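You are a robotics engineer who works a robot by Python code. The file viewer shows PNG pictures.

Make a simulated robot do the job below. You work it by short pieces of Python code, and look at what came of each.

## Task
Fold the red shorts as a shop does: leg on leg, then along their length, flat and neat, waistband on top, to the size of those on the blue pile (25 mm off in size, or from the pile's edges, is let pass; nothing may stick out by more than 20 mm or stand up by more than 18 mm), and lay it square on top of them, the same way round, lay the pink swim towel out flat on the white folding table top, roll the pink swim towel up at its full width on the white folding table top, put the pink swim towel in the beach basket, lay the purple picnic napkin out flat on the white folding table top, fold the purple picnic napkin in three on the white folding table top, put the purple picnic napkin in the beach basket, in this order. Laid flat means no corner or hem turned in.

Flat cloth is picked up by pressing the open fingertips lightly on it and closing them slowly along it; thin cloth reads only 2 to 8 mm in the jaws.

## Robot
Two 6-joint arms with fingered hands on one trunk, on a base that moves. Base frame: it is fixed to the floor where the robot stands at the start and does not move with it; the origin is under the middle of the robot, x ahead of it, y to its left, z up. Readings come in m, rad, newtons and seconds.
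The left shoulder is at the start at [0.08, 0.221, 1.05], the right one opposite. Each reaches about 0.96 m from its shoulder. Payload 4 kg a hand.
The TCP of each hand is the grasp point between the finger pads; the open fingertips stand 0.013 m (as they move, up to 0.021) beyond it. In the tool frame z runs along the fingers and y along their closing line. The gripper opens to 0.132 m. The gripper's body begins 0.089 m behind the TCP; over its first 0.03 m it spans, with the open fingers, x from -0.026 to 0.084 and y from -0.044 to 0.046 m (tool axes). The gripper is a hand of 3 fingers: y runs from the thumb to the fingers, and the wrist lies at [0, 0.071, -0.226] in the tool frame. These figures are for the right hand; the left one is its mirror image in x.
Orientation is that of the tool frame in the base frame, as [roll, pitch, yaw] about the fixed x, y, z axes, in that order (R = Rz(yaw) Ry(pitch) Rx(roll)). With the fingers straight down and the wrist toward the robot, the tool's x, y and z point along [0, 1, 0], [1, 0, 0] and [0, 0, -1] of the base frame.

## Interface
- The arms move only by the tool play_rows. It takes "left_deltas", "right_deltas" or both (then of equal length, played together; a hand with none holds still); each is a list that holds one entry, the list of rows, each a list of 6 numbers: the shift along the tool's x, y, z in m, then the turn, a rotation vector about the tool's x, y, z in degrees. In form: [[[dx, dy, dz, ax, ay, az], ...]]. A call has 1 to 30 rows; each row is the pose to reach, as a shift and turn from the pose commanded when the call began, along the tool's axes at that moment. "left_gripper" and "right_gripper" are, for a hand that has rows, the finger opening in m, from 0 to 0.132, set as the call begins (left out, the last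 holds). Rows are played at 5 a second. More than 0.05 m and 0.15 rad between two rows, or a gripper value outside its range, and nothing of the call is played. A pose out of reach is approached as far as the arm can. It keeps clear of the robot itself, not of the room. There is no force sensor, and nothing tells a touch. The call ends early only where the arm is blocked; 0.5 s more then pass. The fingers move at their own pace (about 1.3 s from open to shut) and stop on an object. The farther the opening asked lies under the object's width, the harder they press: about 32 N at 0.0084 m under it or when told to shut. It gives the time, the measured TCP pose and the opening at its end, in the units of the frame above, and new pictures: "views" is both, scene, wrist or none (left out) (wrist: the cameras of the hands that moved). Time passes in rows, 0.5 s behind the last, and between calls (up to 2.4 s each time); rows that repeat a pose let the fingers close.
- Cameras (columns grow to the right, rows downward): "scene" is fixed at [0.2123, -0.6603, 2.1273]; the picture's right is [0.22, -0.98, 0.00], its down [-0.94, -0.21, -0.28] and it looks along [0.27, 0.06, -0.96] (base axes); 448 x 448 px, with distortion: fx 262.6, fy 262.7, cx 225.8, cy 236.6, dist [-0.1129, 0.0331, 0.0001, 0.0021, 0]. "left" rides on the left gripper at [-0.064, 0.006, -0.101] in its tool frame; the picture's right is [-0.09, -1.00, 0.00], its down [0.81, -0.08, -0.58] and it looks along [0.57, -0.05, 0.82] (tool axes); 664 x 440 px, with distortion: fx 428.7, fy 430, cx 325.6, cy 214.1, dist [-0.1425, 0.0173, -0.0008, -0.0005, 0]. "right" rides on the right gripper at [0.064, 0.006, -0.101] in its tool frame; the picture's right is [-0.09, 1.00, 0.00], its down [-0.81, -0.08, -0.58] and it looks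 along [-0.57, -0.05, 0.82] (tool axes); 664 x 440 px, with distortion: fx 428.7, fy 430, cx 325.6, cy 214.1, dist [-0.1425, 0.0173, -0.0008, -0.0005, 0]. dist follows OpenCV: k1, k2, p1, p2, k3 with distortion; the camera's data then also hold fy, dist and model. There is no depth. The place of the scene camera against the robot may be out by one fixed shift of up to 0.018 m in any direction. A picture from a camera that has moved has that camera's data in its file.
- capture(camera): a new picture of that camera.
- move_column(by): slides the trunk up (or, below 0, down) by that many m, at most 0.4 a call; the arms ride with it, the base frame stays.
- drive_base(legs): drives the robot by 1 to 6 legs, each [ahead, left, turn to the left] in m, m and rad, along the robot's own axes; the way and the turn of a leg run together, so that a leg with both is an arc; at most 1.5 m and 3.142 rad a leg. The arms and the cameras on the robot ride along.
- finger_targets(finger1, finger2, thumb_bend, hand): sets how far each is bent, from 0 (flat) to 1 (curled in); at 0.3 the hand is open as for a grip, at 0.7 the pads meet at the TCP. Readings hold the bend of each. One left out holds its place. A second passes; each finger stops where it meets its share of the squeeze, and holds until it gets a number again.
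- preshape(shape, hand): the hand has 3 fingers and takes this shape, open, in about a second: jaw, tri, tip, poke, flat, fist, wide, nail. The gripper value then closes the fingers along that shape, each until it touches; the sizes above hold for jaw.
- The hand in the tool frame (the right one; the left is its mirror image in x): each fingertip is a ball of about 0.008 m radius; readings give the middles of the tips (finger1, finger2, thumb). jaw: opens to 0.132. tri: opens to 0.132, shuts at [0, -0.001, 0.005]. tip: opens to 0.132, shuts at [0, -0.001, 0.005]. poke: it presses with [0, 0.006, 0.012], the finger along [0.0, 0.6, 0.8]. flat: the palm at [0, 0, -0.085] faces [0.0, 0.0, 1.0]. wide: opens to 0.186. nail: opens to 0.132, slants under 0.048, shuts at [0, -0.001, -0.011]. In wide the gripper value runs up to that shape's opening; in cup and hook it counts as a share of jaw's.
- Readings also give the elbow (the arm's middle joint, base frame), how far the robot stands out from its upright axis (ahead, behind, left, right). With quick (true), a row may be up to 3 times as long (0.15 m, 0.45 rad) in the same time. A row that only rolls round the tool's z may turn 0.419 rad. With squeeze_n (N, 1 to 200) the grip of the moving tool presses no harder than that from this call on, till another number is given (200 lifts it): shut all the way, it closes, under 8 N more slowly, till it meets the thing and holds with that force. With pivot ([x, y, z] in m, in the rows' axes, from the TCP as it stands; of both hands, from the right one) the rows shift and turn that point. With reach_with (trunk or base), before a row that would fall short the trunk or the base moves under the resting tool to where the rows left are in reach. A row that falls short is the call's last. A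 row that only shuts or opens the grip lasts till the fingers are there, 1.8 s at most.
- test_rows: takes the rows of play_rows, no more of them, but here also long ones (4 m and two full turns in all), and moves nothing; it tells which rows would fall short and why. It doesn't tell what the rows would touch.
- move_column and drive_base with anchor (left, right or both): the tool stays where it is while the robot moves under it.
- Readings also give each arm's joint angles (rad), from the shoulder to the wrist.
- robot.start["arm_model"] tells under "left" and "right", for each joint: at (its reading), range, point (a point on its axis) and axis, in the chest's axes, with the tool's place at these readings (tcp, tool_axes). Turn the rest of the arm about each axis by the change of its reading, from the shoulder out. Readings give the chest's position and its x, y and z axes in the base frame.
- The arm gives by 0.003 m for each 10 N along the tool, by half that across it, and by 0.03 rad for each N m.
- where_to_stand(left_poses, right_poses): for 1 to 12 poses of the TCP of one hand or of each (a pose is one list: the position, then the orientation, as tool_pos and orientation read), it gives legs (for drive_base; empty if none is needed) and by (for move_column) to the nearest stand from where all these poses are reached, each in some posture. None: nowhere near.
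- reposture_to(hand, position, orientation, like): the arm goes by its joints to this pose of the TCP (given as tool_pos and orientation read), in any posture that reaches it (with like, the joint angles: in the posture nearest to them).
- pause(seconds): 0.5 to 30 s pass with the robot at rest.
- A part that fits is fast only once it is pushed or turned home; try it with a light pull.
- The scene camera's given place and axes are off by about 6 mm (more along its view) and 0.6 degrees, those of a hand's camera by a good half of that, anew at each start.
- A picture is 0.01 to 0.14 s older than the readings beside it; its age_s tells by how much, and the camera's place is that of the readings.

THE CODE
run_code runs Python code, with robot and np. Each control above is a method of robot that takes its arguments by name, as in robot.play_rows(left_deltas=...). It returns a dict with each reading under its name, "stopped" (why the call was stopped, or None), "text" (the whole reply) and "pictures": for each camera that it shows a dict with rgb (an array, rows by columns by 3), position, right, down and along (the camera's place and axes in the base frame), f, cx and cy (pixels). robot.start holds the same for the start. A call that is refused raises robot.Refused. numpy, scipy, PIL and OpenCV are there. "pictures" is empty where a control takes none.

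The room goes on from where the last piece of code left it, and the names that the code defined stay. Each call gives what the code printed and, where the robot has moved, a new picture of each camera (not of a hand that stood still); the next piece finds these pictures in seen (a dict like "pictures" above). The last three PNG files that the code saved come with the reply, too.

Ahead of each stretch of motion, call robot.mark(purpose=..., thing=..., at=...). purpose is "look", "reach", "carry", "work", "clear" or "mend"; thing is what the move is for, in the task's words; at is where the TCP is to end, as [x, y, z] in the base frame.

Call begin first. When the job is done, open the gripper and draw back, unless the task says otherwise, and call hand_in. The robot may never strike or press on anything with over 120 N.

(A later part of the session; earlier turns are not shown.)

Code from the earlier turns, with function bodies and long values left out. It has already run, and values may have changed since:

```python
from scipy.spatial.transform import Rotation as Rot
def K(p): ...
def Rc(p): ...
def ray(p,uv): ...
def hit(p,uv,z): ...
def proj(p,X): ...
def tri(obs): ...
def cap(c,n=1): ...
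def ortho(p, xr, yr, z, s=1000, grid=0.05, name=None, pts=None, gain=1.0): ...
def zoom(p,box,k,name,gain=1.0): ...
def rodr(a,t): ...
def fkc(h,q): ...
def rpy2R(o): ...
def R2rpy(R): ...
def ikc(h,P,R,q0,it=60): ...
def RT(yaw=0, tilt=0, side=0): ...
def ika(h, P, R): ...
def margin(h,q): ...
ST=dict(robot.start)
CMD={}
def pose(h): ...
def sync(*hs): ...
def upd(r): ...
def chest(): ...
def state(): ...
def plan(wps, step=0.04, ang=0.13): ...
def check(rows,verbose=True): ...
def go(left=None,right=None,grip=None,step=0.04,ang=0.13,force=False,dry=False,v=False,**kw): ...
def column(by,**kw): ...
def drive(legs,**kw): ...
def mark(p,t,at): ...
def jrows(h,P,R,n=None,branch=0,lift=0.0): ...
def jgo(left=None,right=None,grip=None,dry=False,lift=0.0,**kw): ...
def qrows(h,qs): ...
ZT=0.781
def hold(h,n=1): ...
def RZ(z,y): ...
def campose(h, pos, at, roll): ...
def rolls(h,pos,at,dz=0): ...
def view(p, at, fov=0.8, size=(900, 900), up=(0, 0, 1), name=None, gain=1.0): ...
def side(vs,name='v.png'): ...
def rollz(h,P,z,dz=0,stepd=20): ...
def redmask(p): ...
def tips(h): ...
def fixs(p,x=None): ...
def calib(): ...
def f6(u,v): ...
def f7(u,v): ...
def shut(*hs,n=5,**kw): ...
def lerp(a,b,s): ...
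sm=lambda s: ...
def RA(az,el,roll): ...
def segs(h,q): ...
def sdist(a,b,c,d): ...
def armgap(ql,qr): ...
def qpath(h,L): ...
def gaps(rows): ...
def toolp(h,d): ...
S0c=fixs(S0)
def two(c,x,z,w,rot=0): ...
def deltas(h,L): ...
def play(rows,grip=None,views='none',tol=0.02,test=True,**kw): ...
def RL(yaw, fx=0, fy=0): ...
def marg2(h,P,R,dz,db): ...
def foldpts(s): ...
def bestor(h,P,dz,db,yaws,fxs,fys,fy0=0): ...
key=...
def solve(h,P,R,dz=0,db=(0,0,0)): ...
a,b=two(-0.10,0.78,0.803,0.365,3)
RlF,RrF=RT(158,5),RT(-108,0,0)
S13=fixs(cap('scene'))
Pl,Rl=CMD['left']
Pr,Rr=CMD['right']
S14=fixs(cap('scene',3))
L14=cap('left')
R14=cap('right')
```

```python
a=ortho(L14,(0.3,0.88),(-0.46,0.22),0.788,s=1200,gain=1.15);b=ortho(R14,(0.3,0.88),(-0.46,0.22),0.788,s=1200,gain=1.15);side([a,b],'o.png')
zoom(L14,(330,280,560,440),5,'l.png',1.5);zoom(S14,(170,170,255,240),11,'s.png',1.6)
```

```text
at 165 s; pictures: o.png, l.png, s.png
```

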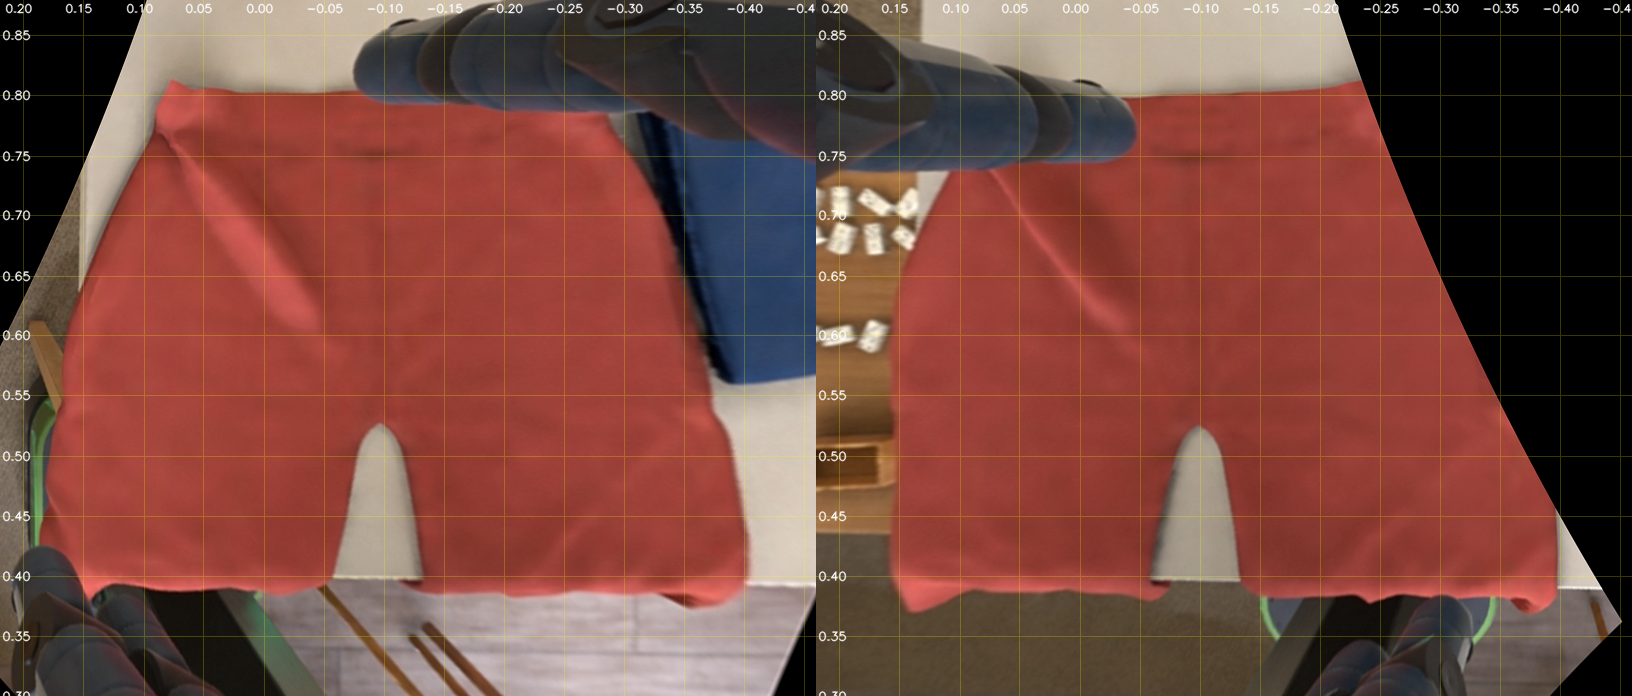

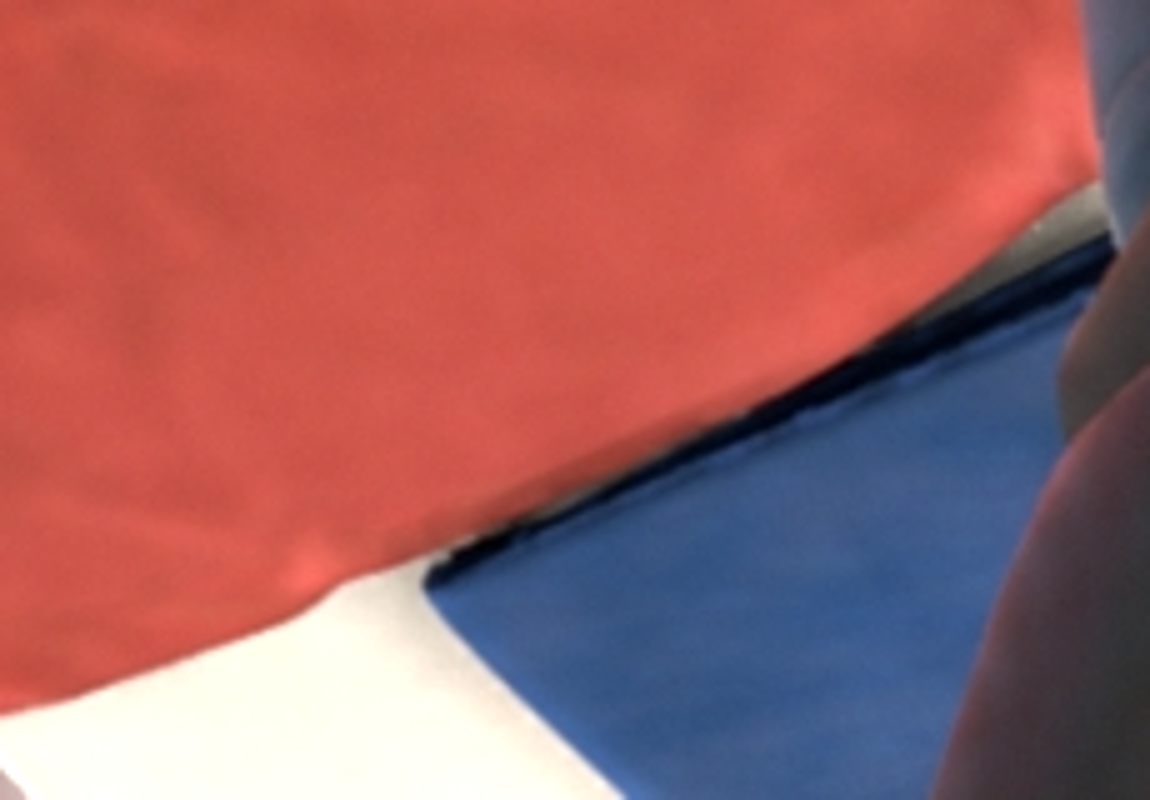

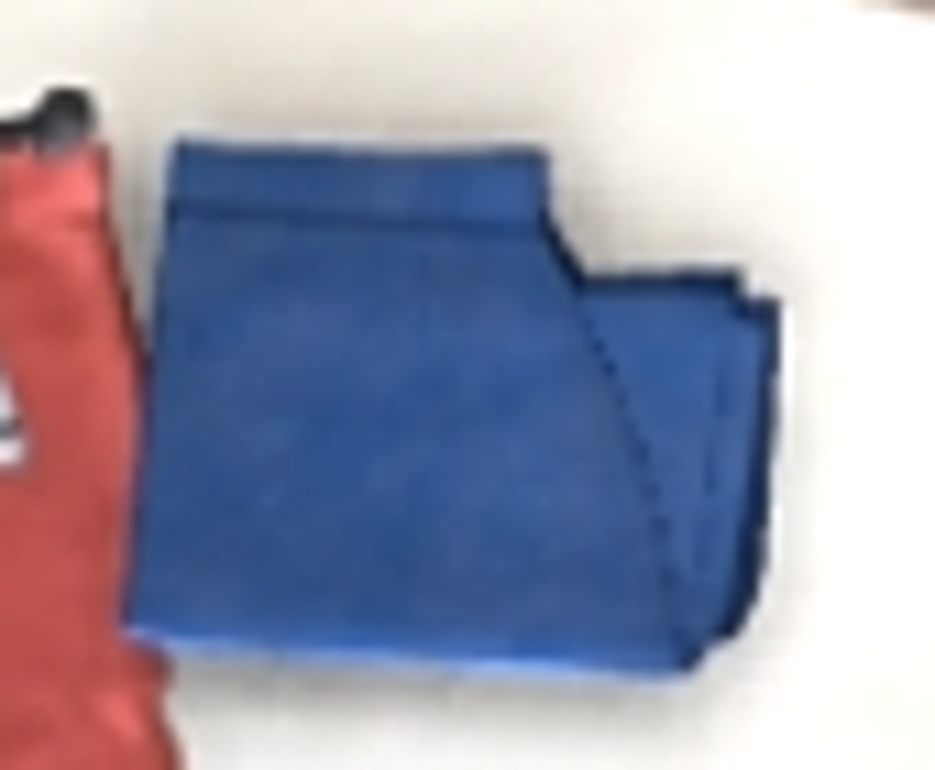

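```python
zoom(L14,(60,20,330,200),4,'l.png',1.3)
print('waist corner',hit(L14,[[526,49],[500,47],[478,53],[524,72]],0.79))
print('tri waist',tri([(L14,[526,49]),(S14,proj(S14,[0.81,0.103,0.785]))]))
for z in (0.78,0.76,0.74): print(z,hit(L14,[[105,112],[150,93],[213,77],[250,58]],z))
def evalY(bx,by,hd,dz,keyY):
    for k,(f,n,ffy,nfy) in enumerate(keyY):
      o={'right':bestor('right',np.array(f),dz,(bx,by,hd),(-90,-110,-70),(0,10,20,35),(ffy-15,ffy,ffy+15),ffy),'left':bestor('left',np.array(n),dz,(bx,by,hd),(90,110,70),(0,10,20,35),(nfy-15,nfy,nfy+15),nfy)}
      print('   ',k,{h:(v[1:4] if v else None) for h,v in o.items()},round(armgap(o['left'][4],o['right'][4]),2) if all(o.values()) else '')
kA=[((0.78,0.07,0.793),(0.42,0.175,0.77),0,-45),((0.78,0.055,0.85),(0.42,0.13,0.88),0,-30),((0.78,0.01,0.90),(0.42,0.06,0.97),0,-15)]
kB=[((0.78,-0.19,0.90),(0.42,-0.14,0.97),0,-15),((0.785,-0.24,0.86),(0.42,-0.30,0.90),10,0),((0.79,-0.26,0.82),(0.42,-0.385,0.82),15,20)]
for c in ((0,0,0,-0.05),(0,0,0,-0.09),(-0.03,0.03,0.2,-0.03),(0,0.03,0.2,0)): print(c);evalY(*c,kA)
for c in ((0,-0.3,0.2,0),(0,-0.38,0.3,0),(0,-0.35,0,-0.05)): print(c);evalY(*c,kB)
```

```text
waist corner [[0.8119 0.0785 0.79  ]
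 [0.7903 0.089  0.79  ]
 [0.7708 0.0914 0.79  ]
 [0.8059 0.0588 0.79  ]]
tri waist (array([0.8015, 0.088 , 0.8115]), [array([-4. ,  0.6]), array([ 0.2, -0.5])])
0.78 [[0.4334 0.1848 0.78  ]
 [0.486  0.1796 0.78  ]
 [0.5481 0.1658 0.78  ]
 [0.587  0.166  0.78  ]]
0.76 [[0.42   0.1825 0.76  ]
 [0.4753 0.1771 0.76  ]
 [0.5406 0.1625 0.76  ]
 [0.5816 0.1627 0.76  ]]
0.74 [[0.4065 0.1803 0.74  ]
 [0.4646 0.1745 0.74  ]
 [0.5332 0.1592 0.74  ]
 [0.5762 0.1595 0.74  ]]
(0, 0, 0, -0.05)
    0 {'right': (-90, 10, 0), 'left': None} 
    1 {'right': (-90, 0, 0), 'left': None} 
    2 {'right': (-90, 0, 0), 'left': None} 
(0, 0, 0, -0.09)
    0 {'right': (-90, 10, 0), 'left': None} 
    1 {'right': (-90, 0, 0), 'left': None} 
    2 {'right': (-90, 0, 0), 'left': None} 
(-0.03, 0.03, 0.2, -0.03)
    0 {'right': (-90, 10, 0), 'left': (110, 10, -45)} 0.29
    1 {'right': (-90, 0, 0), 'left': (110, 0, -30)} 0.25
    2 {'right': (-90, 0, 0), 'left': (110, 0, -15)} 0.16
(0, 0.03, 0.2, 0)
    0 {'right': (-90, 0, 0), 'left': (110, 0, -30)} 0.27
    1 {'right': (-90, 0, 0), 'left': None} 
    2 {'right': (-90, 0, 0), 'left': None} 
(0, -0.3, 0.2, 0)
    0 {'right': (-90, 0, 0), 'left': None} 
    1 {'right': (-90, 0, 10), 'left': None} 
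    2 {'right': (-90, 0, 15), 'left': (90, 0, 20)} 0.04
(0, -0.38, 0.3, 0)
    0 {'right': (-90, 10, 0), 'left': None} 
    1 {'right': (-90, 0, 10), 'left': (90, 0, 15)} 0.13
    2 {'right': (-90, 0, 15), 'left': (90, 0, 20)} 0.09
(0, -0.35, 0, -0.05)
    0 {'right': (-90, 20, 0), 'left': None} 
    1 {'right': (-90, 10, 10), 'left': None} 
    2 {'right': (-90, 10, 15), 'left': (90, 0, 35)} 0.01
at 165 s; pictures: l.png
```

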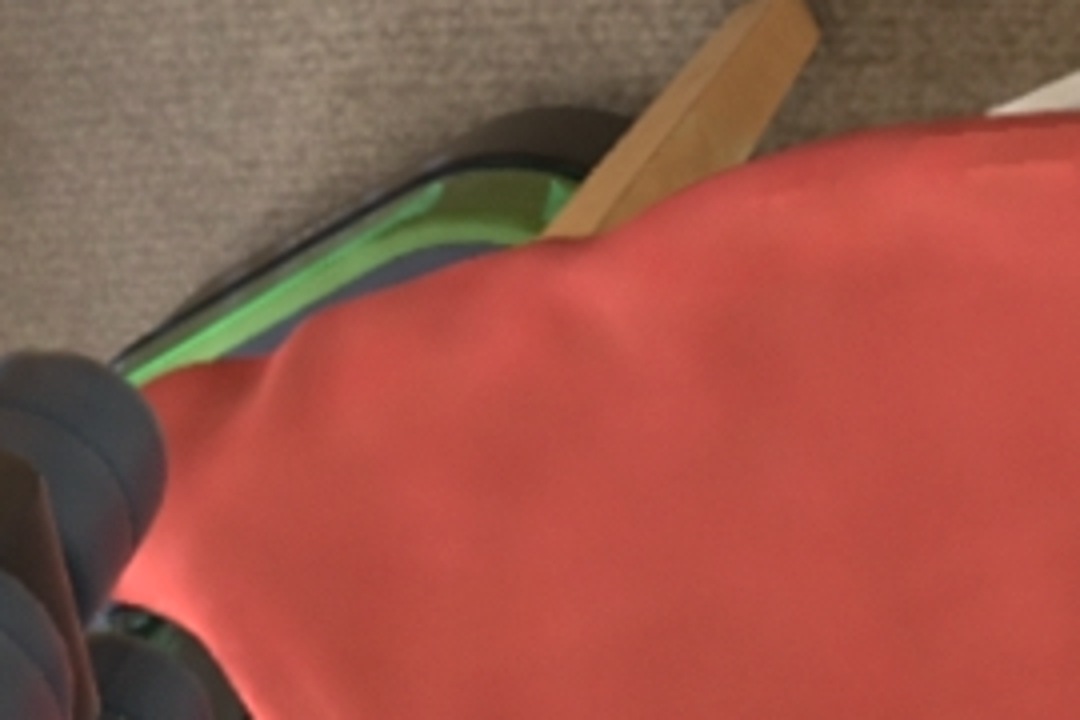

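```python
kA=[((0.785,0.065,0.793),(0.425,0.17,0.77),0,-45),((0.785,0.055,0.85),(0.425,0.13,0.88),0,-30),((0.785,0.03,0.89),(0.425,0.06,0.95),0,-15)]
kB=[((0.785,-0.22,0.89),(0.425,-0.19,0.95),0,-15),((0.787,-0.245,0.86),(0.425,-0.31,0.89),10,0),((0.79,-0.255,0.82),(0.425,-0.385,0.82),15,20)]
for c in ((0,-0.07,0.3,-0.04),(0,-0.07,0.36,-0.02),(-0.01,-0.05,0.3,-0.03)):
    print(c);evalY(*c,kA);evalY(c[0],c[1]-0.25,c[2],c[3],kB)
print(hit(S0c,[[201,357],[238,387],[269,434]],0.0))
```

```text
(0, -0.07, 0.3, -0.04)
    0 {'right': (-90, 10, 0), 'left': (110, 35, -30)} 0.29
    1 {'right': (-90, 0, 0), 'left': None} 
    2 {'right': (-90, 0, 0), 'left': (110, 10, -30)} 0.23
    0 {'right': (-90, 0, 0), 'left': (110, 10, -30)} 0.23
    1 {'right': (-90, 0, 10), 'left': (90, 0, 0)} 0.1
    2 {'right': (-90, 0, 15), 'left': (90, 0, 20)} 0.03
(0, -0.07, 0.36, -0.02)
    0 {'right': (-90, 0, 0), 'left': (110, 20, -30)} 0.31
    1 {'right': (-90, 0, 0), 'left': (110, 20, -30)} 0.29
    2 {'right': (-90, 0, 0), 'left': (110, 10, -30)} 0.23
    0 {'right': (-90, 0, 0), 'left': (110, 10, -30)} 0.23
    1 {'right': (-90, 0, 10), 'left': (90, 0, 0)} 0.11
    2 {'right': (-90, 0, 15), 'left': (90, 0, 20)} 0.03
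(-0.01, -0.05, 0.3, -0.03)
    0 {'right': (-90, 10, 0), 'left': (110, 20, -30)} 0.29
    1 {'right': (-90, 0, 0), 'left': (110, 10, -15)} 0.26
    2 {'right': (-90, 0, 0), 'left': None} 
    0 {'right': (-90, 0, 0), 'left': None} 
    1 {'right': (-90, 0, 10), 'left': (90, 0, 0)} 0.1
    2 {'right': (-90, 0, 15), 'left': (90, 0, 20)} 0.02
[[-0.1801 -0.5802  0.    ]
 [-0.3274 -0.9015  0.    ]
 [-0.5998 -1.1939  0.    ]]
at 165 s; pictures: none, as the robot has not moved
```

```python
for dz in (-0.02,0.01):
  for P,os_ in (((0.425,0.17,0.77),((90,0,-45),(100,15,-45),(90,15,-35))),((0.425,0.13,0.88),((100,10,-30),(110,20,-30))),((0.425,0.06,0.95),((100,10,-15),(110,20,-20)))):
    for o in os_:
        q,m=solve('left',P,RL(*o),dz,(0,-0.07,0.36));print(dz,P,o,q.round(2),round(m,2))
  for fx in (0,5,10): print('right',fx,solve('right',(0.785,0.065,0.793),RL(-90,fx,0),dz,(0,-0.07,0.36)))
```

```text
-0.02 (0.425, 0.17, 0.77) (90, 0, -45) [ 0.44  0.29  0.    0.92  1.14 -2.28  1.01] -0.27
-0.02 (0.425, 0.17, 0.77) (100, 15, -45) [ 0.56  0.13  0.    1.11  1.31 -2.13  1.1 ] -0.12
-0.02 (0.425, 0.17, 0.77) (90, 15, -35) [ 0.51  0.07  0.    1.3   1.16 -2.15  0.95] -0.14
-0.02 (0.425, 0.13, 0.88) (100, 10, -30) [ 0.4  -0.06  0.    1.82  1.33 -2.1   1.55] -0.1
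-0.02 (0.425, 0.13, 0.88) (110, 20, -30) [ 0.48 -0.17  0.    1.9   1.37 -1.93  1.54] 0.07
-0.02 (0.425, 0.06, 0.95) (100, 10, -15) [ 0.12 -0.16  0.    2.26  1.15 -1.98  1.81] 0.03
-0.02 (0.425, 0.06, 0.95) (110, 20, -20) [ 0.23 -0.3   0.    2.29  1.23 -1.78  1.75] 0.23
right 0 (array([-0.2437,  0.9425,  0.    ,  0.2311,  0.7335, -0.8805,  1.7753]), np.float64(0.19616736914971938))
right 5 (array([-0.2619,  0.7544,  0.    ,  0.5992,  0.6194, -0.9458,  1.892 ]), np.float64(0.5643233371445565))
right 10 (array([-0.2809,  0.6692,  0.    ,  0.747 ,  0.5589, -0.9245,  1.9142]), np.float64(0.7121170128031338))
0.01 (0.425, 0.17, 0.77) (90, 0, -45) [ 0.44  0.36  0.    0.7   1.04 -2.21  0.85] -0.2
0.01 (0.425, 0.17, 0.77) (100, 15, -45) [ 0.55  0.18  0.    0.95  1.25 -2.09  0.97] -0.09
0.01 (0.425, 0.17, 0.77) (90, 15, -35) [ 0.5   0.1   0.    1.17  1.11 -2.1   0.84] -0.09
0.01 (0.425, 0.13, 0.88) (100, 10, -30) [ 0.4  -0.06  0.    1.74  1.28 -2.08  1.45] -0.07
0.01 (0.425, 0.13, 0.88) (110, 20, -30) [ 0.48 -0.17  0.    1.81  1.34 -1.91  1.45] 0.09
0.01 (0.425, 0.06, 0.95) (100, 10, -15) [ 0.12 -0.19  0.    2.2   1.11 -1.94  1.71] 0.07
0.01 (0.425, 0.06, 0.95) (110, 20, -20) [ 0.23 -0.32  0.    2.22  1.22 -1.74  1.66] 0.26
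right 0 (None, -9)
right 5 (None, -9)
right 10 (array([-0.2799,  0.731 ,  0.    ,  0.5413,  0.628 , -0.8055,  1.8074]), np.float64(0.5063940674948817))
at 165 s; pictures: none, as the robot has not moved
```

```python
FAR=[((0.785,0.065,0.793),RL(-90,0,0)),((0.785,0.045,0.86),RL(-90,0,0)),((0.785,-0.02,0.90),RL(-90,0,3)),((0.785,-0.10,0.915),RL(-90,0,6)),((0.787,-0.18,0.89),RL(-90,0,10)),((0.79,-0.255,0.825),RL(-90,0,15))]
NEAR=[((0.362,0.172,0.76),RA(-40,25,-180)),((0.37,0.135,0.87),RA(-35,30,-155)),((0.375,0.03,0.96),RA(-30,35,-125)),((0.375,-0.10,0.99),RA(-25,38,-100)),((0.37,-0.25,0.92),RA(-15,35,-75)),((0.365,-0.38,0.815),RA(-5,30,-50))]
C,A=chest();print(C,ST['robot x, y, heading'])
for c in ((0.02,-0.2,0.75,0),(0.0,-0.18,0.6,-0.02),(0.0,-0.22,0.9,0),(0.0,-0.2,0.75,0.04)):
    print(c)
    for f,n in zip(FAR,NEAR):
        qr,mr=solve('right',*f,c[3],c[:3]);ql,ml=solve('left',*n,c[3],c[:3])
        print('   R',None if qr is None else qr.round(2),round(mr,2),'L',ql.round(2),round(ml,2),None if qr is None else round(armgap(ql,qr),2))
```

```text
[ 0.1225 -0.119   1.4022] [0.1245, -0.0908, 0.005]
(0.02, -0.2, 0.75, 0)
Traceback (most recent call last):
  File "code72", line 9, in <module>
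    print('   R',None if qr is None else qr.round(2),round(mr,2),'L',ql.round(2),round(ml,2),None if qr is None else round(armgap(ql,qr),2))
                                                                     ^^^^^^^^
AttributeError: 'NoneType' object has no attribute 'round'
at 165 s; pictures: none, as the robot has not moved
```

```python
def f2(q): return None if q is None else q.round(2)
def evalF(c):
    print(c)
    for f,n in zip(FAR,NEAR):
        qr,mr=solve('right',*f,c[3],c[:3]);ql,ml=solve('left',*n,c[3],c[:3])
        print('   R',f2(qr),round(mr,2),'L',f2(ql),round(ml,2),None if qr is None or ql is None else round(armgap(ql,qr),2))
for c in ((0.02,-0.2,0.75,-0.06),(0.0,-0.16,0.6,-0.06),(0.0,-0.2,0.9,-0.06)): evalF(c)
```

```text
(0.02, -0.2, 0.75, -0.06)
   R [-0.01  0.68  0.    0.86  0.54 -1.08  2.18] 0.82 L [ 0.49  0.4   0.    0.58  1.61 -2.03  1.04] -0.02 0.33
   R [ 0.01  0.63  0.    1.15  0.5  -1.3   2.29] 0.7 L [ 0.43  0.11  0.    1.43  1.72 -2.07  1.23] -0.06 0.33
   R [ 0.12  0.51  0.    1.47  0.57 -1.48  2.29] 0.52 L [ 0.26 -0.09  0.    2.04  1.65 -2.1   1.19] -0.09 0.27
   R [ 0.27  0.39  0.    1.69  0.68 -1.61  2.25] 0.39 L [-0.11 -0.29  0.    2.42  1.37 -1.98  1.03] 0.03 0.19
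   R [ 0.45  0.28  0.    1.76  0.81 -1.66  2.1 ] 0.35 L [-0.96 -0.53  0.    2.42  0.76 -1.25  0.9 ] 0.15 0.1
   R [ 0.66  0.19  0.    1.66  0.95 -1.65  1.84] 0.36 L [-1.68 -0.32  0.    2.   -0.02 -0.92  1.44] 0.18 0.08
(0.0, -0.16, 0.6, -0.06)
   R [-0.1   0.79  0.    0.67  0.59 -1.04  2.08] 0.63 L [ 0.63  0.17  0.    0.92  1.67 -2.01  1.17] -0.01 0.33
   R [-0.08  0.7   0.    1.02  0.53 -1.28  2.21] 0.73 L [ 0.56 -0.04  0.    1.6   1.73 -2.05  1.25] -0.04 0.33
   R [ 0.02  0.58  0.    1.35  0.6  -1.47  2.23] 0.53 L [ 0.35 -0.23  0.    2.17  1.63 -2.05  1.18] -0.04 0.26
   R [ 0.17  0.47  0.    1.57  0.7  -1.61  2.18] 0.4 L [-0.13 -0.41  0.    2.51  1.28 -1.83  1.03] 0.06 0.17
   R [ 0.34  0.36  0.    1.64  0.82 -1.66  2.05] 0.35 L [-1.11 -0.52  0.    2.41  0.57 -1.09  1.15] 0.16 0.09
   R [ 0.54  0.29  0.    1.53  0.95 -1.65  1.8 ] 0.35 L [-1.68 -0.22  0.    1.92 -0.13 -0.95  1.62] 0.19 0.08
(0.0, -0.2, 0.9, -0.06)
   R [ 0.19  0.62  0.    0.98  0.54 -1.15  2.17] 0.83 L None -9 None
   R [ 0.21  0.58  0.    1.24  0.52 -1.36  2.26] 0.65 L [ 0.19  0.22  0.    1.3   1.7  -1.99  1.19] 0.02 0.33
   R [ 0.32  0.48  0.    1.53  0.59 -1.53  2.27] 0.48 L [ 0.02  0.03  0.    1.92  1.62 -2.02  1.17] -0.01 0.26
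   R [ 0.48  0.38  0.    1.72  0.71 -1.66  2.21] 0.35 L [-0.32 -0.14  0.    2.3   1.35 -1.94  1.07] 0.07 0.17
   R [ 0.67  0.28  0.    1.77  0.84 -1.7   2.06] 0.3 L [-0.99 -0.38  0.    2.33  0.81 -1.38  0.86] 0.24 0.08
   R [ 0.88  0.2   0.    1.65  0.96 -1.7   1.8 ] 0.31 L [-1.65 -0.26  0.    1.95  0.13 -0.94  1.21] 0.22 0.08
at 165 s; pictures: none, as the robot has not moved
```

```python
def basepose():
    C,A=chest();return np.array([C[0],C[1],np.arctan2(A[1,0],A[0,0])])
def leg(tx,ty,th):
    b=basepose();d=rodr([0,0,1],-b[2])[:2,:2]@np.array([tx-b[0],ty-b[1]]);t=th-b[2]
    if abs(t)>1e-3:
        V=np.array([[np.sin(t),-(1-np.cos(t))],[1-np.cos(t),np.sin(t)]])/t;d=np.linalg.solve(V,d)
    return [float(d[0]),float(d[1]),float(t)]
mark('reach','red shorts',[0.785,0.065,0.793])
print(leg(0.125,-0.275,0.6))
drive([leg(0.125,-0.275,0.6)]);print(basepose());column(-0.06);state();print(basepose(),ST['stands out'])
```

```text
[-0.04434593724936024, -0.15205360965534395, 0.6003999999786667]
[ 0.1277 -0.2662  0.6021]
left [0.4176 0.2749 1.0017] err [0. 0. 0.] rot err 0.0 w 0.1318 q [ 0.22  0.31  0.    2.07  0.48 -1.81  2.65]
right [ 0.6501 -0.1358  1.0028] err [0. 0. 0.] rot err 0.0 w 0.1317 q [ 0.02  0.22  0.    2.25  0.34 -1.83  2.8 ]
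base [0.1242, -0.2466, 0.606] chest [0.1264, -0.265, 1.3424] t 169.5
[ 0.1264 -0.265   0.602 ] [0.62, 0.291, 0.349, 0.313]
at 170 s; pictures: scene, right, left
```

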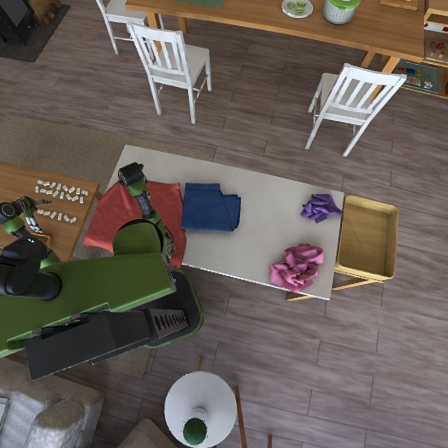

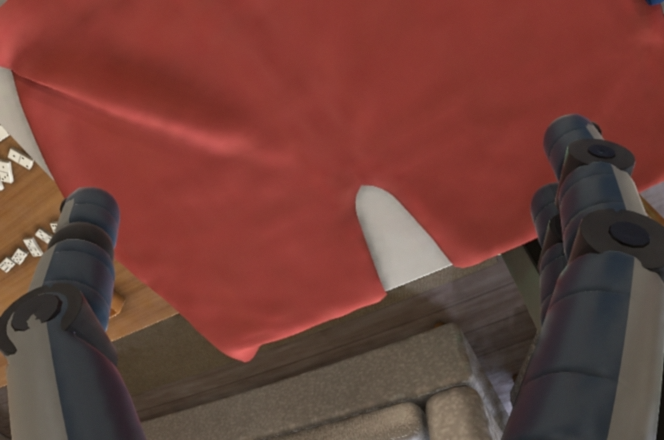

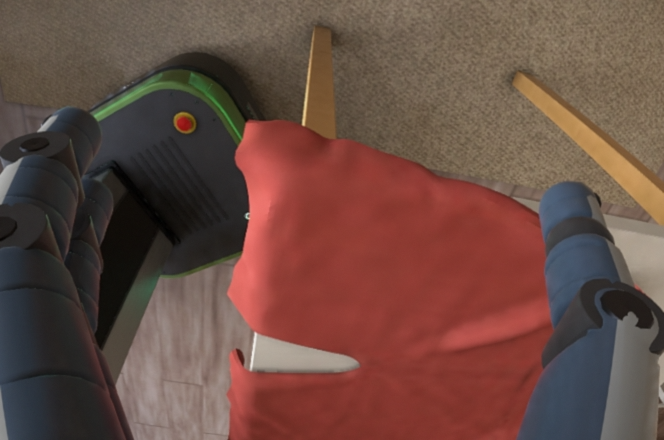

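```python
L15=cap('left');R15=cap('right')
print('crotch',hit(L15,[360,366],0.786),hit(R15,[366,185],0.786),hit(L14,[317,287],0.786),hit(R14,[330,233],0.786))
print('table edge',hit(L15,[[254,332],[251,370]],ZT),hit(R15,[[386,290],[452,266]],ZT))
print(tri([(L15,[247,121]),(R15,[247,361])]),tri([(L15,[235,158]),(R15,[247,361])]))
zoom(L15,(200,90,400,240),5,'l.png',1.3)
```

```text
crotch [ 0.5258 -0.0932  0.786 ] [ 0.5234 -0.0993  0.786 ] [ 0.5247 -0.1036  0.786 ] [ 0.5222 -0.0946  0.786 ]
table edge [[ 0.3934 -0.0577  0.781 ]
 [ 0.3946 -0.1329  0.781 ]] [[ 0.3949 -0.0562  0.781 ]
 [ 0.3904 -0.1293  0.781 ]]
(array([0.3553, 0.177 , 0.7543]), [array([-12.3,   6.7]), array([-7.7, -4.9])]) (array([0.36  , 0.1571, 0.772 ]), [array([ 0. , -0.1]), array([0.1, 0. ])])
at 170 s; pictures: l.png
```

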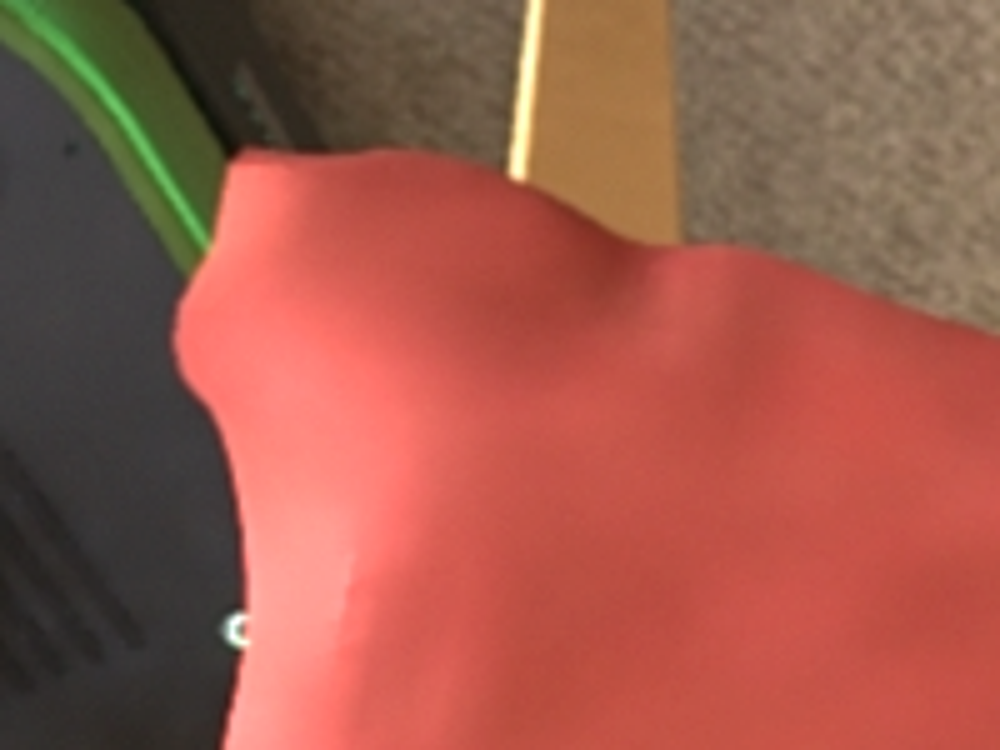

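```python
Rn=RA(-27,22,-178);Tn=np.array([0.368,0.168,0.762]);Rf=RL(-90);Tf=np.array([0.785,0.076,0.792])
print(solve('left',Tn,Rn),solve('left',Tn-0.07*Rn[:,2],Rn),solve('right',Tf,Rf))
lw=[([0.35,0.27,0.90],RA(-15,50,-195)),(Tn-0.075*Rn[:,2]+[0,0,0.0],Rn)]
rw=[([0.74,-0.0,0.94],RL(-100)),(Tf+[0,0,0.06],Rf)]
mark('reach','red shorts',Tn)
go(left=lw,right=rw,grip={'left':0.07,'right':0.042},v=True)
L16=cap('left');R16=cap('right')
```

```text
(array([ 0.6628, -0.0109,  0.    ,  1.1131,  1.7876, -1.8772,  1.1418]), np.float64(0.12993528174567315)) (array([ 0.8524, -0.0052,  0.    ,  1.193 ,  1.756 , -2.0294,  1.2688]), np.float64(-0.022242159766952874)) (array([-0.1057,  0.7545,  0.    ,  0.7077,  0.5867, -1.05  ,  2.0878]), np.float64(0.6728132210073396))
chk left n 12 margin -0.03 elbowz 0.96 jump 0.17 qend [ 0.87 -0.    0.    1.2   1.76 -2.04  1.28] BAD [(11, [0.87, -0.0, 0.0, 1.2, 1.76, -2.04, 1.28])]
chk right n 12 margin 0.22 elbowz 0.98 jump 0.14 qend [-0.11  0.72  0.    0.94  0.54 -1.22  2.21]  []
Traceback (most recent call last):
  File "code76", line 7, in <module>
    go(left=lw,right=rw,grip={'left':0.07,'right':0.042},v=True)
    ~~^^^^^^^^^^^^^^^^^^^^^^^^^^^^^^^^^^^^^^^^^^^^^^^^^^^^^^^^^^
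  File "code7", line 78, in go
    if not ok and not force: raise RuntimeError('plan not reachable')
                             ^^^^^^^^^^^^^^^^^^^^^^^^^^^^^^^^^^^^^^^^
RuntimeError: plan not reachable
at 170 s; pictures: none, as the robot has not moved
```

```python
Rn=RA(-20,20,-178)
lw=[([0.35,0.26,0.90],RA(-10,50,-195)),(Tn-0.07*Rn[:,2],Rn)]
go(left=lw,right=rw,grip={'left':0.07,'right':0.042},v=True)
L16=cap('left');R16=cap('right');state()
```

```text
chk left n 12 margin 0.04 elbowz 0.96 jump 0.18 qend [ 0.89 -0.08  0.    1.24  1.8  -1.97  1.24]  []
chk right n 12 margin 0.22 elbowz 0.98 jump 0.14 qend [-0.11  0.72  0.    0.94  0.54 -1.22  2.21]  []
left [0.307  0.1905 0.7855] err [ 0.0008  0.     -0.0004] rot err 0.2 w 0.0695 q [ 0.9  -0.08  0.    1.22  1.79 -1.98  1.22]
right [0.7881 0.0778 0.8482] err [ 0.0031  0.0018 -0.0038] rot err 0.4 w 0.0429 q [-0.11  0.72  0.    0.92  0.53 -1.2   2.2 ]
base [0.1242, -0.2466, 0.606] chest [0.1259, -0.2647, 1.3425] t 173.4
at 173 s; pictures: scene, right, left
```

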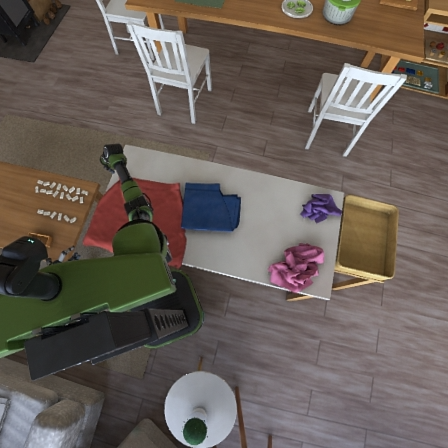

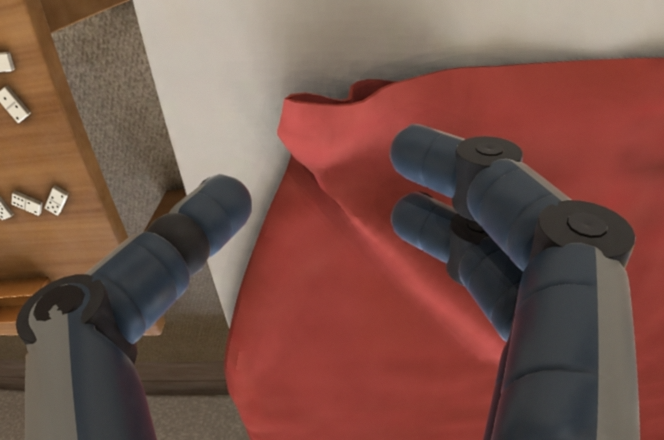

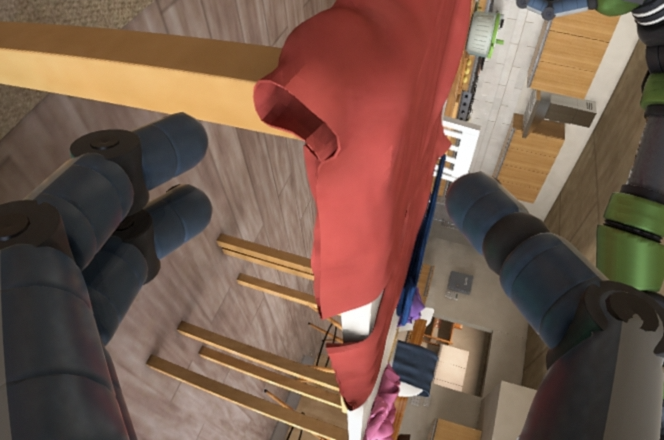

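```python
P,R=pose('left')
for a,b in (((247,121),(262,81)),((247,121),(256,100)),((235,158),(339,145)),((228,294),(320,314))):
    X,e=tri([(L15,a),(L16,b)]);print(X,e,R.T@(X-P))
print(tri([(R16,[285,98]),(L14,[526,49])]),tri([(R16,[291,155]),(L14,[478,53])]),tri([(R16,[278,132]),(L14,[500,47])]))
zoom(L16,(220,0,420,200),5,'l.png',1.3)
```

```text
[0.3636 0.1781 0.738 ] [array([ 0.1, -0.2]), array([0.2, 0.5])] [-0.0068  0.0254  0.0702]
[0.3615 0.1733 0.7342] [array([-2. ,  2.7]), array([-2.2, -7.2])] [-0.0014  0.0289  0.0711]
[0.3595 0.1561 0.7713] [array([-0.5,  0.4]), array([-0.4, -1.3])] [ 0.0142 -0.0078  0.0623]
[ 0.3574 -0.0337  0.7498] [array([ 0.1, -0.2]), array([0.1, 0.2])] [ 0.1932 -0.0148  0.1286]
(array([0.8041, 0.0892, 0.815 ]), [array([1.8, 1.1]), array([ 0.3, -0.8])]) (array([0.7711, 0.0929, 0.7915]), [array([2.5, 1.4]), array([ 0.4, -1.4])]) (array([0.7872, 0.0949, 0.8036]), [array([2.3, 1.4]), array([ 0.4, -1.2])])
at 173 s; pictures: l.png
```

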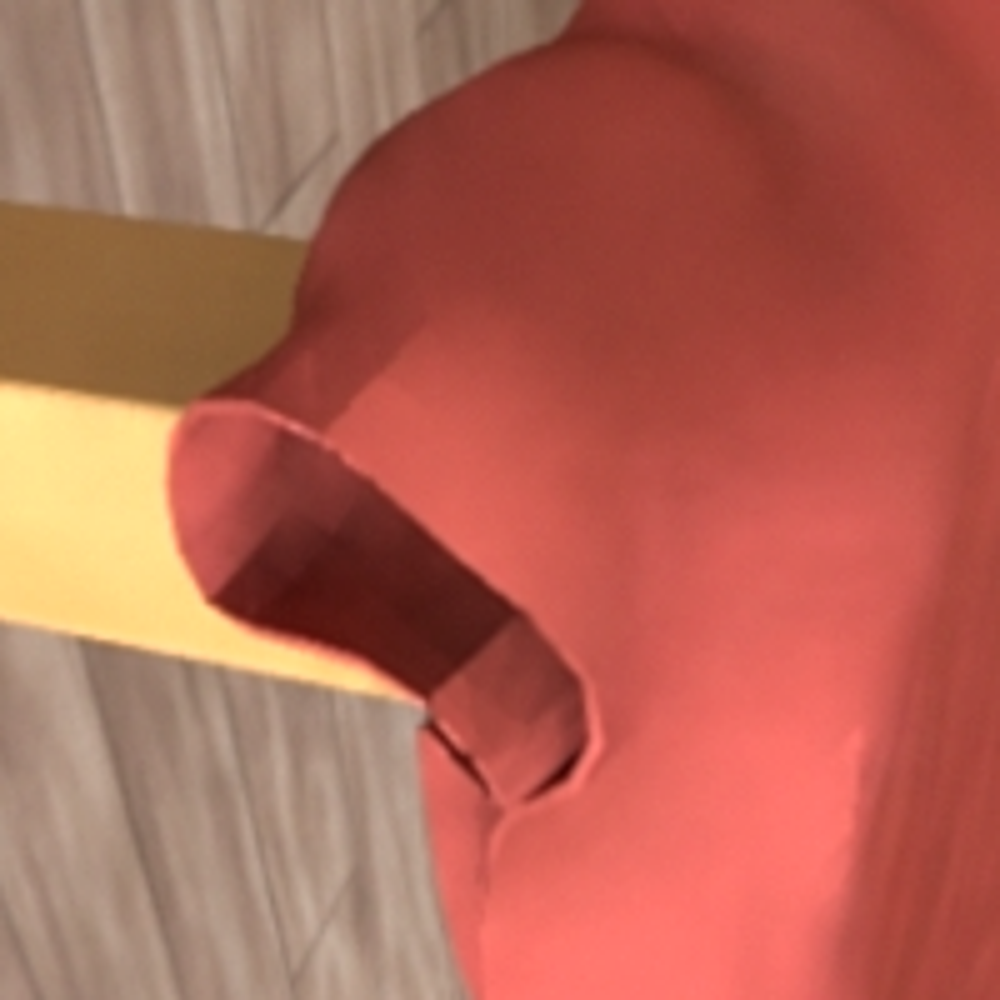

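```python
Rn=RA(-18,17,-208);Tn=np.array([0.377,0.167,0.752]);Tf=np.array([0.786,0.081,0.793])
print(solve('left',Tn,Rn),Rn[:,1])
lw=[(Tn-0.035*Rn[:,2],Rn),(Tn,Rn)];rw=[(Tf+[0,0,0.025],Rf),(Tf,Rf)]
go(left=lw,right=rw,grip={'left':0.06},step=0.015,v=True);state()
La=cap('left');Ra=cap('right');side([La,Ra])
shut('left','right')
```

```text
(array([ 0.6346, -0.1605,  0.    ,  1.1887,  2.034 , -1.4613,  1.4497]), np.float64(0.5458078265272959)) [-0.3906 -0.3667 -0.8444]
chk left n 8 margin 0.11 elbowz 0.96 jump 0.09 qend [ 0.63 -0.16  0.    1.19  2.03 -1.46  1.45]  []
chk right n 8 margin 0.63 elbowz 1.08 jump 0.04 qend [-0.11  0.78  0.    0.67  0.59 -1.03  2.08]  []
left [0.378  0.1674 0.7504] err [ 0.001   0.0004 -0.0016] rot err 0.2 w 0.0594 q [ 0.64 -0.14  0.    1.14  2.03 -1.48  1.43]
right [0.7869 0.0833 0.7965] err [0.0009 0.0023 0.0035] rot err 0.6 w 0.0435 q [-0.12  0.79  0.    0.63  0.58 -1.02  2.09]
base [0.1242, -0.2466, 0.606] chest [0.1244, -0.2663, 1.343] t 176.4
left w 0.0001 [[-0.0122, 0.008, 0.0071], [0.0126, 0.0069, 0.0059], [0.0, -0.0096, 0.0045]]
right w 0.0093 [[0.0121, 0.0206, 0.005], [-0.0121, 0.0238, 0.0037], [0.0, -0.0011, 0.003]]
at 179 s; pictures: scene, right, left, v.png
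```

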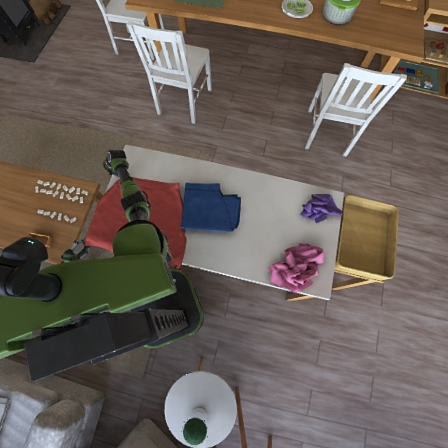

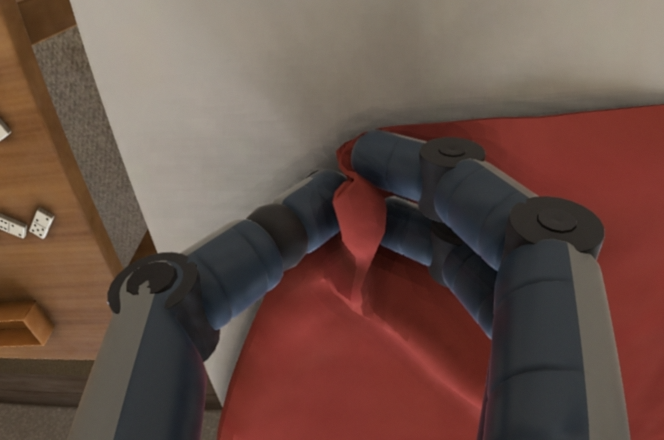

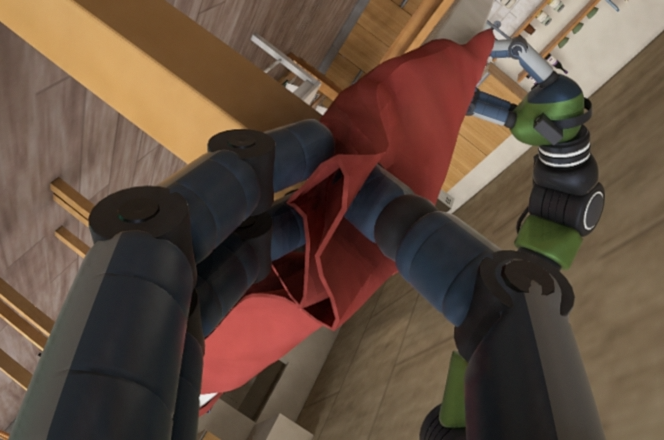

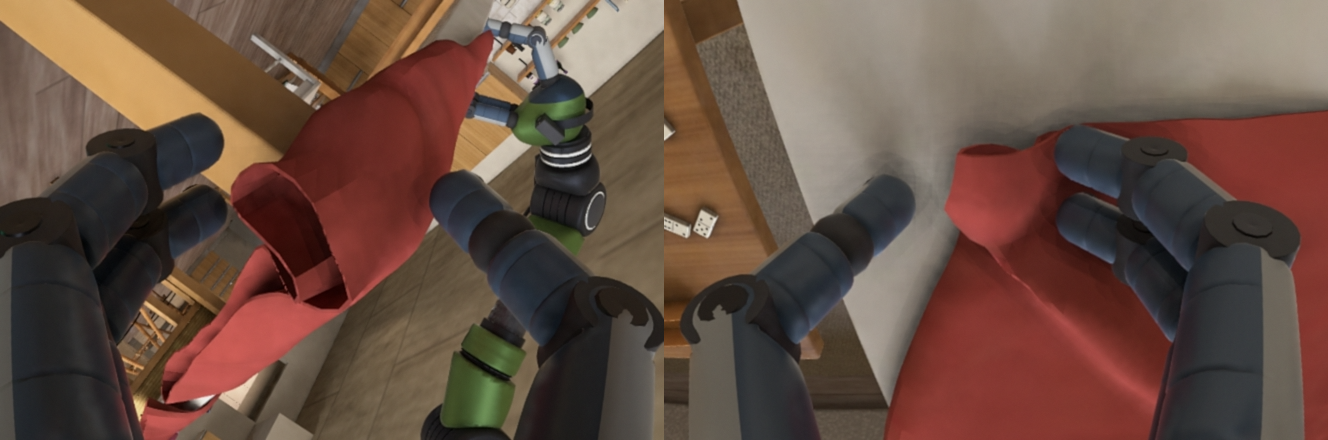

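```python
lw=[];rw=[]
for th,az,el,roll in ((12,-20,20,-195),(35,-22,27,-170),(60,-22,33,-140),(90,-20,38,-110),(120,-15,38,-85),(148,-8,34,-65),(170,-5,30,-55)):
    t=np.radians(th)
    rw.append((np.array([0.787+0.003*th/180,-0.091+0.165*np.cos(t),0.80+0.115*np.sin(t)]),RL(-90,0,14*th/180)))
    lw.append((np.array([0.37-0.008*np.sin(t),-0.103+0.283*np.cos(t),0.785+0.205*np.sin(t)]),RA(az,el,roll)))
rows=plan({'left':lw,'right':rw},0.03,0.12);print(check(rows),gaps(rows).min(),[round(float(np.linalg.norm(a[0]-b[0])),3) for a,b in zip(lw,rw)])
mark('work','red shorts',lw[-1][0])
play(rows);state()
```

```text
chk left n 30 margin -0.01 elbowz 0.96 jump 0.21 qend [-1.71 -0.2   0.    1.9  -0.16 -0.91  1.72] BAD [(16, [-0.19, -0.58, 0.0, 2.57, 1.26, -1.58, 1.12]), (17, [-0.39, -0.61, 0.0, 2.58, 1.15, -1.44, 1.11]), (18, [-0.6, -0.61, 0.0, 2.58, 1.01, -1.31, 1.15])]
chk right n 30 margin 0.31 elbowz 0.98 jump 0.09 qend [ 0.55  0.27  0.    1.53  0.92 -1.66  1.78]  []
False 0.0497804685719661 [0.431, 0.432, 0.432, 0.433, 0.436, 0.439, 0.44]
TEST 0 left hand would fall short: row 13, 14, 15, 16, 17, 18, 19, 20, 21, 22, 23, 24, 25, 26, 27, 28, 29, 30 (row 13: the arm would meet the robot's body; short by 0.024 m and 0.087 rad; another posture of the arm reaches the last pose; with reach_with the robot looks for a place from which the rows are in reach)
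left fingertips at the last pose, as now bent (base frame): [[0.382, -0.384, 0.829], [0.373, -0.369, 0.812], [0.371, -0.388, 0.813]]
right fingertips at the last pose, as now bent (base frame): [[0.803, -0.266, 0.811], [0.779, -0.268, 0.81], [0.791, -0.256, 0.816]]
Traceback (most recent call last):
  File "code80", line 9, in <module>
    play(rows);state()
    ~~~~^^^^^^
  File "code60", line 17, in play
    print('TEST',i,t[:700]);raise RuntimeError('test_rows short')
                            ^^^^^^^^^^^^^^^^^^^^^^^^^^^^^^^^^^^^^
RuntimeError: test_rows short
at 179 s; pictures: scene
```

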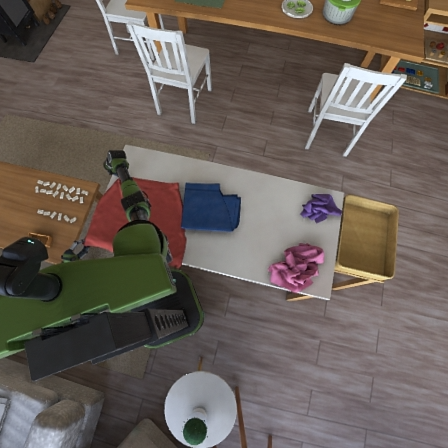

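```python
def optor(h,P,Rnom,qprev=None,j2=-0.22,mm=0.08,dz=0,db=(0,0,0),n=1500,sig=0.45,seed=0,extra=None):
    rng=np.random.default_rng(seed);best=None;c=np.zeros(3);s=sig
    for it in range(4):
        for k in range(n//4):
            v=c+rng.normal(size=3)*s if (it or k) else c
            R=Rot.from_rotvec(v).as_matrix()@Rnom;q,m=solve(h,P,R,dz,db)
            if q is None: continue
            cost=np.linalg.norm(v)+10*max(0,mm-m)+10*max(0,j2-q[1])+(0.15*np.abs(q-qprev).max() if qprev is not None else 0)+(extra(q) if extra else 0)
            if best is None or cost<best[0]: best=(cost,v,R,q,m)
        if best is not None: c=best[1]
        s*=0.4
    return best[2],best[3],np.degrees(np.linalg.norm(best[1]))
lw2=[];q=np.array(ST['left_joint angles'])
for (th,az,el,roll),r in zip(((12,-20,20,-195),(35,-22,27,-170),(60,-22,33,-140),(90,-20,38,-110),(120,-15,38,-85),(148,-8,34,-65),(170,-5,30,-55)),rw):
    t=np.radians(th);P=np.array([0.37-0.004*np.sin(t),-0.103+0.283*np.cos(t),0.785+0.175*np.sin(t)])
    qr=solve('right',*r)[0]
    R,q,d=optor('left',P,RA(az,el,roll),q,j2=-0.28 if th<100 else -0.45,n=600,extra=lambda ql:10*max(0,0.05-armgap(ql,qr)) if th>100 else 0);lw2.append((P,R));print(th,q.round(2),round(d),R[:,2].round(2),R[:,1].round(2))
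rows=plan({'left':lw2,'right':rw},0.03,0.12);print(check(rows),gaps(rows).min())
print(robot.test_rows(**{h+'_deltas':deltas(h,rows[h][:30]) for h in rows})['text'][:400])
```

```text
12 [ 0.68 -0.2   0.    1.47  1.92 -1.56  1.53] 0 [ 0.88 -0.32 -0.34] [-0.4  -0.13 -0.91]
35 [ 0.62 -0.27  0.    1.81  1.8  -1.72  1.43] 0 [ 0.83 -0.33 -0.45] [-0.35  0.33 -0.88]
60 [ 0.4  -0.28  0.    2.08  1.71 -1.93  1.46] 14 [ 0.65 -0.5  -0.57] [-0.14  0.66 -0.73]
90 [-0.23 -0.28  0.    2.42  1.29 -1.92  1.53] 24 [ 0.41 -0.39 -0.83] [ 0.2   0.92 -0.34]
120 [-1.12 -0.45  0.    2.46  0.57 -1.22  1.43] 6 [ 0.7  -0.2  -0.69] [0.34 0.94 0.08]
148 [-1.59 -0.3   0.    2.16  0.04 -0.98  1.65] 0 [ 0.82 -0.12 -0.56] [0.36 0.86 0.35]
170 [-1.7  -0.2   0.    1.89 -0.16 -0.89  1.72] 0 [ 0.86 -0.08 -0.5 ] [0.36 0.79 0.5 ]
chk left n 30 margin 0.07 elbowz 0.96 jump 0.20 qend [-1.7  -0.2   0.    1.89 -0.16 -0.89  1.72]  []
chk right n 30 margin 0.31 elbowz 0.98 jump 0.09 qend [ 0.55  0.27  0.    1.53  0.92 -1.66  1.78]  []
True 0.05266976634881717
every row is in reach
left fingertips at the last pose, as now bent (base frame): [[0.382, -0.385, 0.823], [0.373, -0.37, 0.806], [0.372, -0.388, 0.809]]
right fingertips at the last pose, as now bent (base frame): [[0.803, -0.266, 0.811], [0.779, -0.268, 0.81], [0.791, -0.256, 0.816]]
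at 179 s; pictures: scene
```

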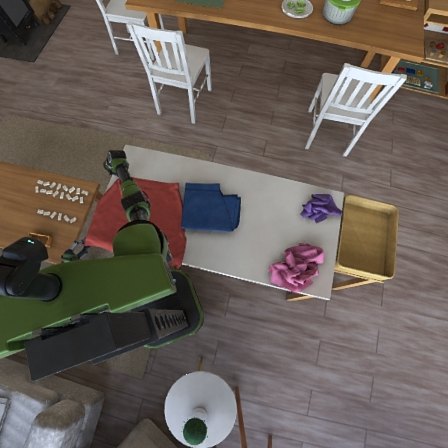

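```python
play(rows);state()
S17=fixs(cap('scene',2));ortho(S17,(0.25,1.0),(-0.7,0.25),0.79,s=1100,name='o.png')
```

```text
left [ 0.3698 -0.3828  0.8148] err [ 0.0005 -0.0011 -0.0006] rot err 0.3 w 0.0001 q [-1.72 -0.21  0.    1.87 -0.18 -0.87  1.74]
right [ 0.7916 -0.2546  0.817 ] err [ 0.0018 -0.0011 -0.003 ] rot err 0.0 w 0.0075 q [ 0.55  0.26  0.    1.52  0.92 -1.66  1.77]
base [0.1242, -0.2466, 0.606] chest [0.1265, -0.267, 1.3432] t 187.0
at 187 s; pictures: scene, right, left, o.png
```

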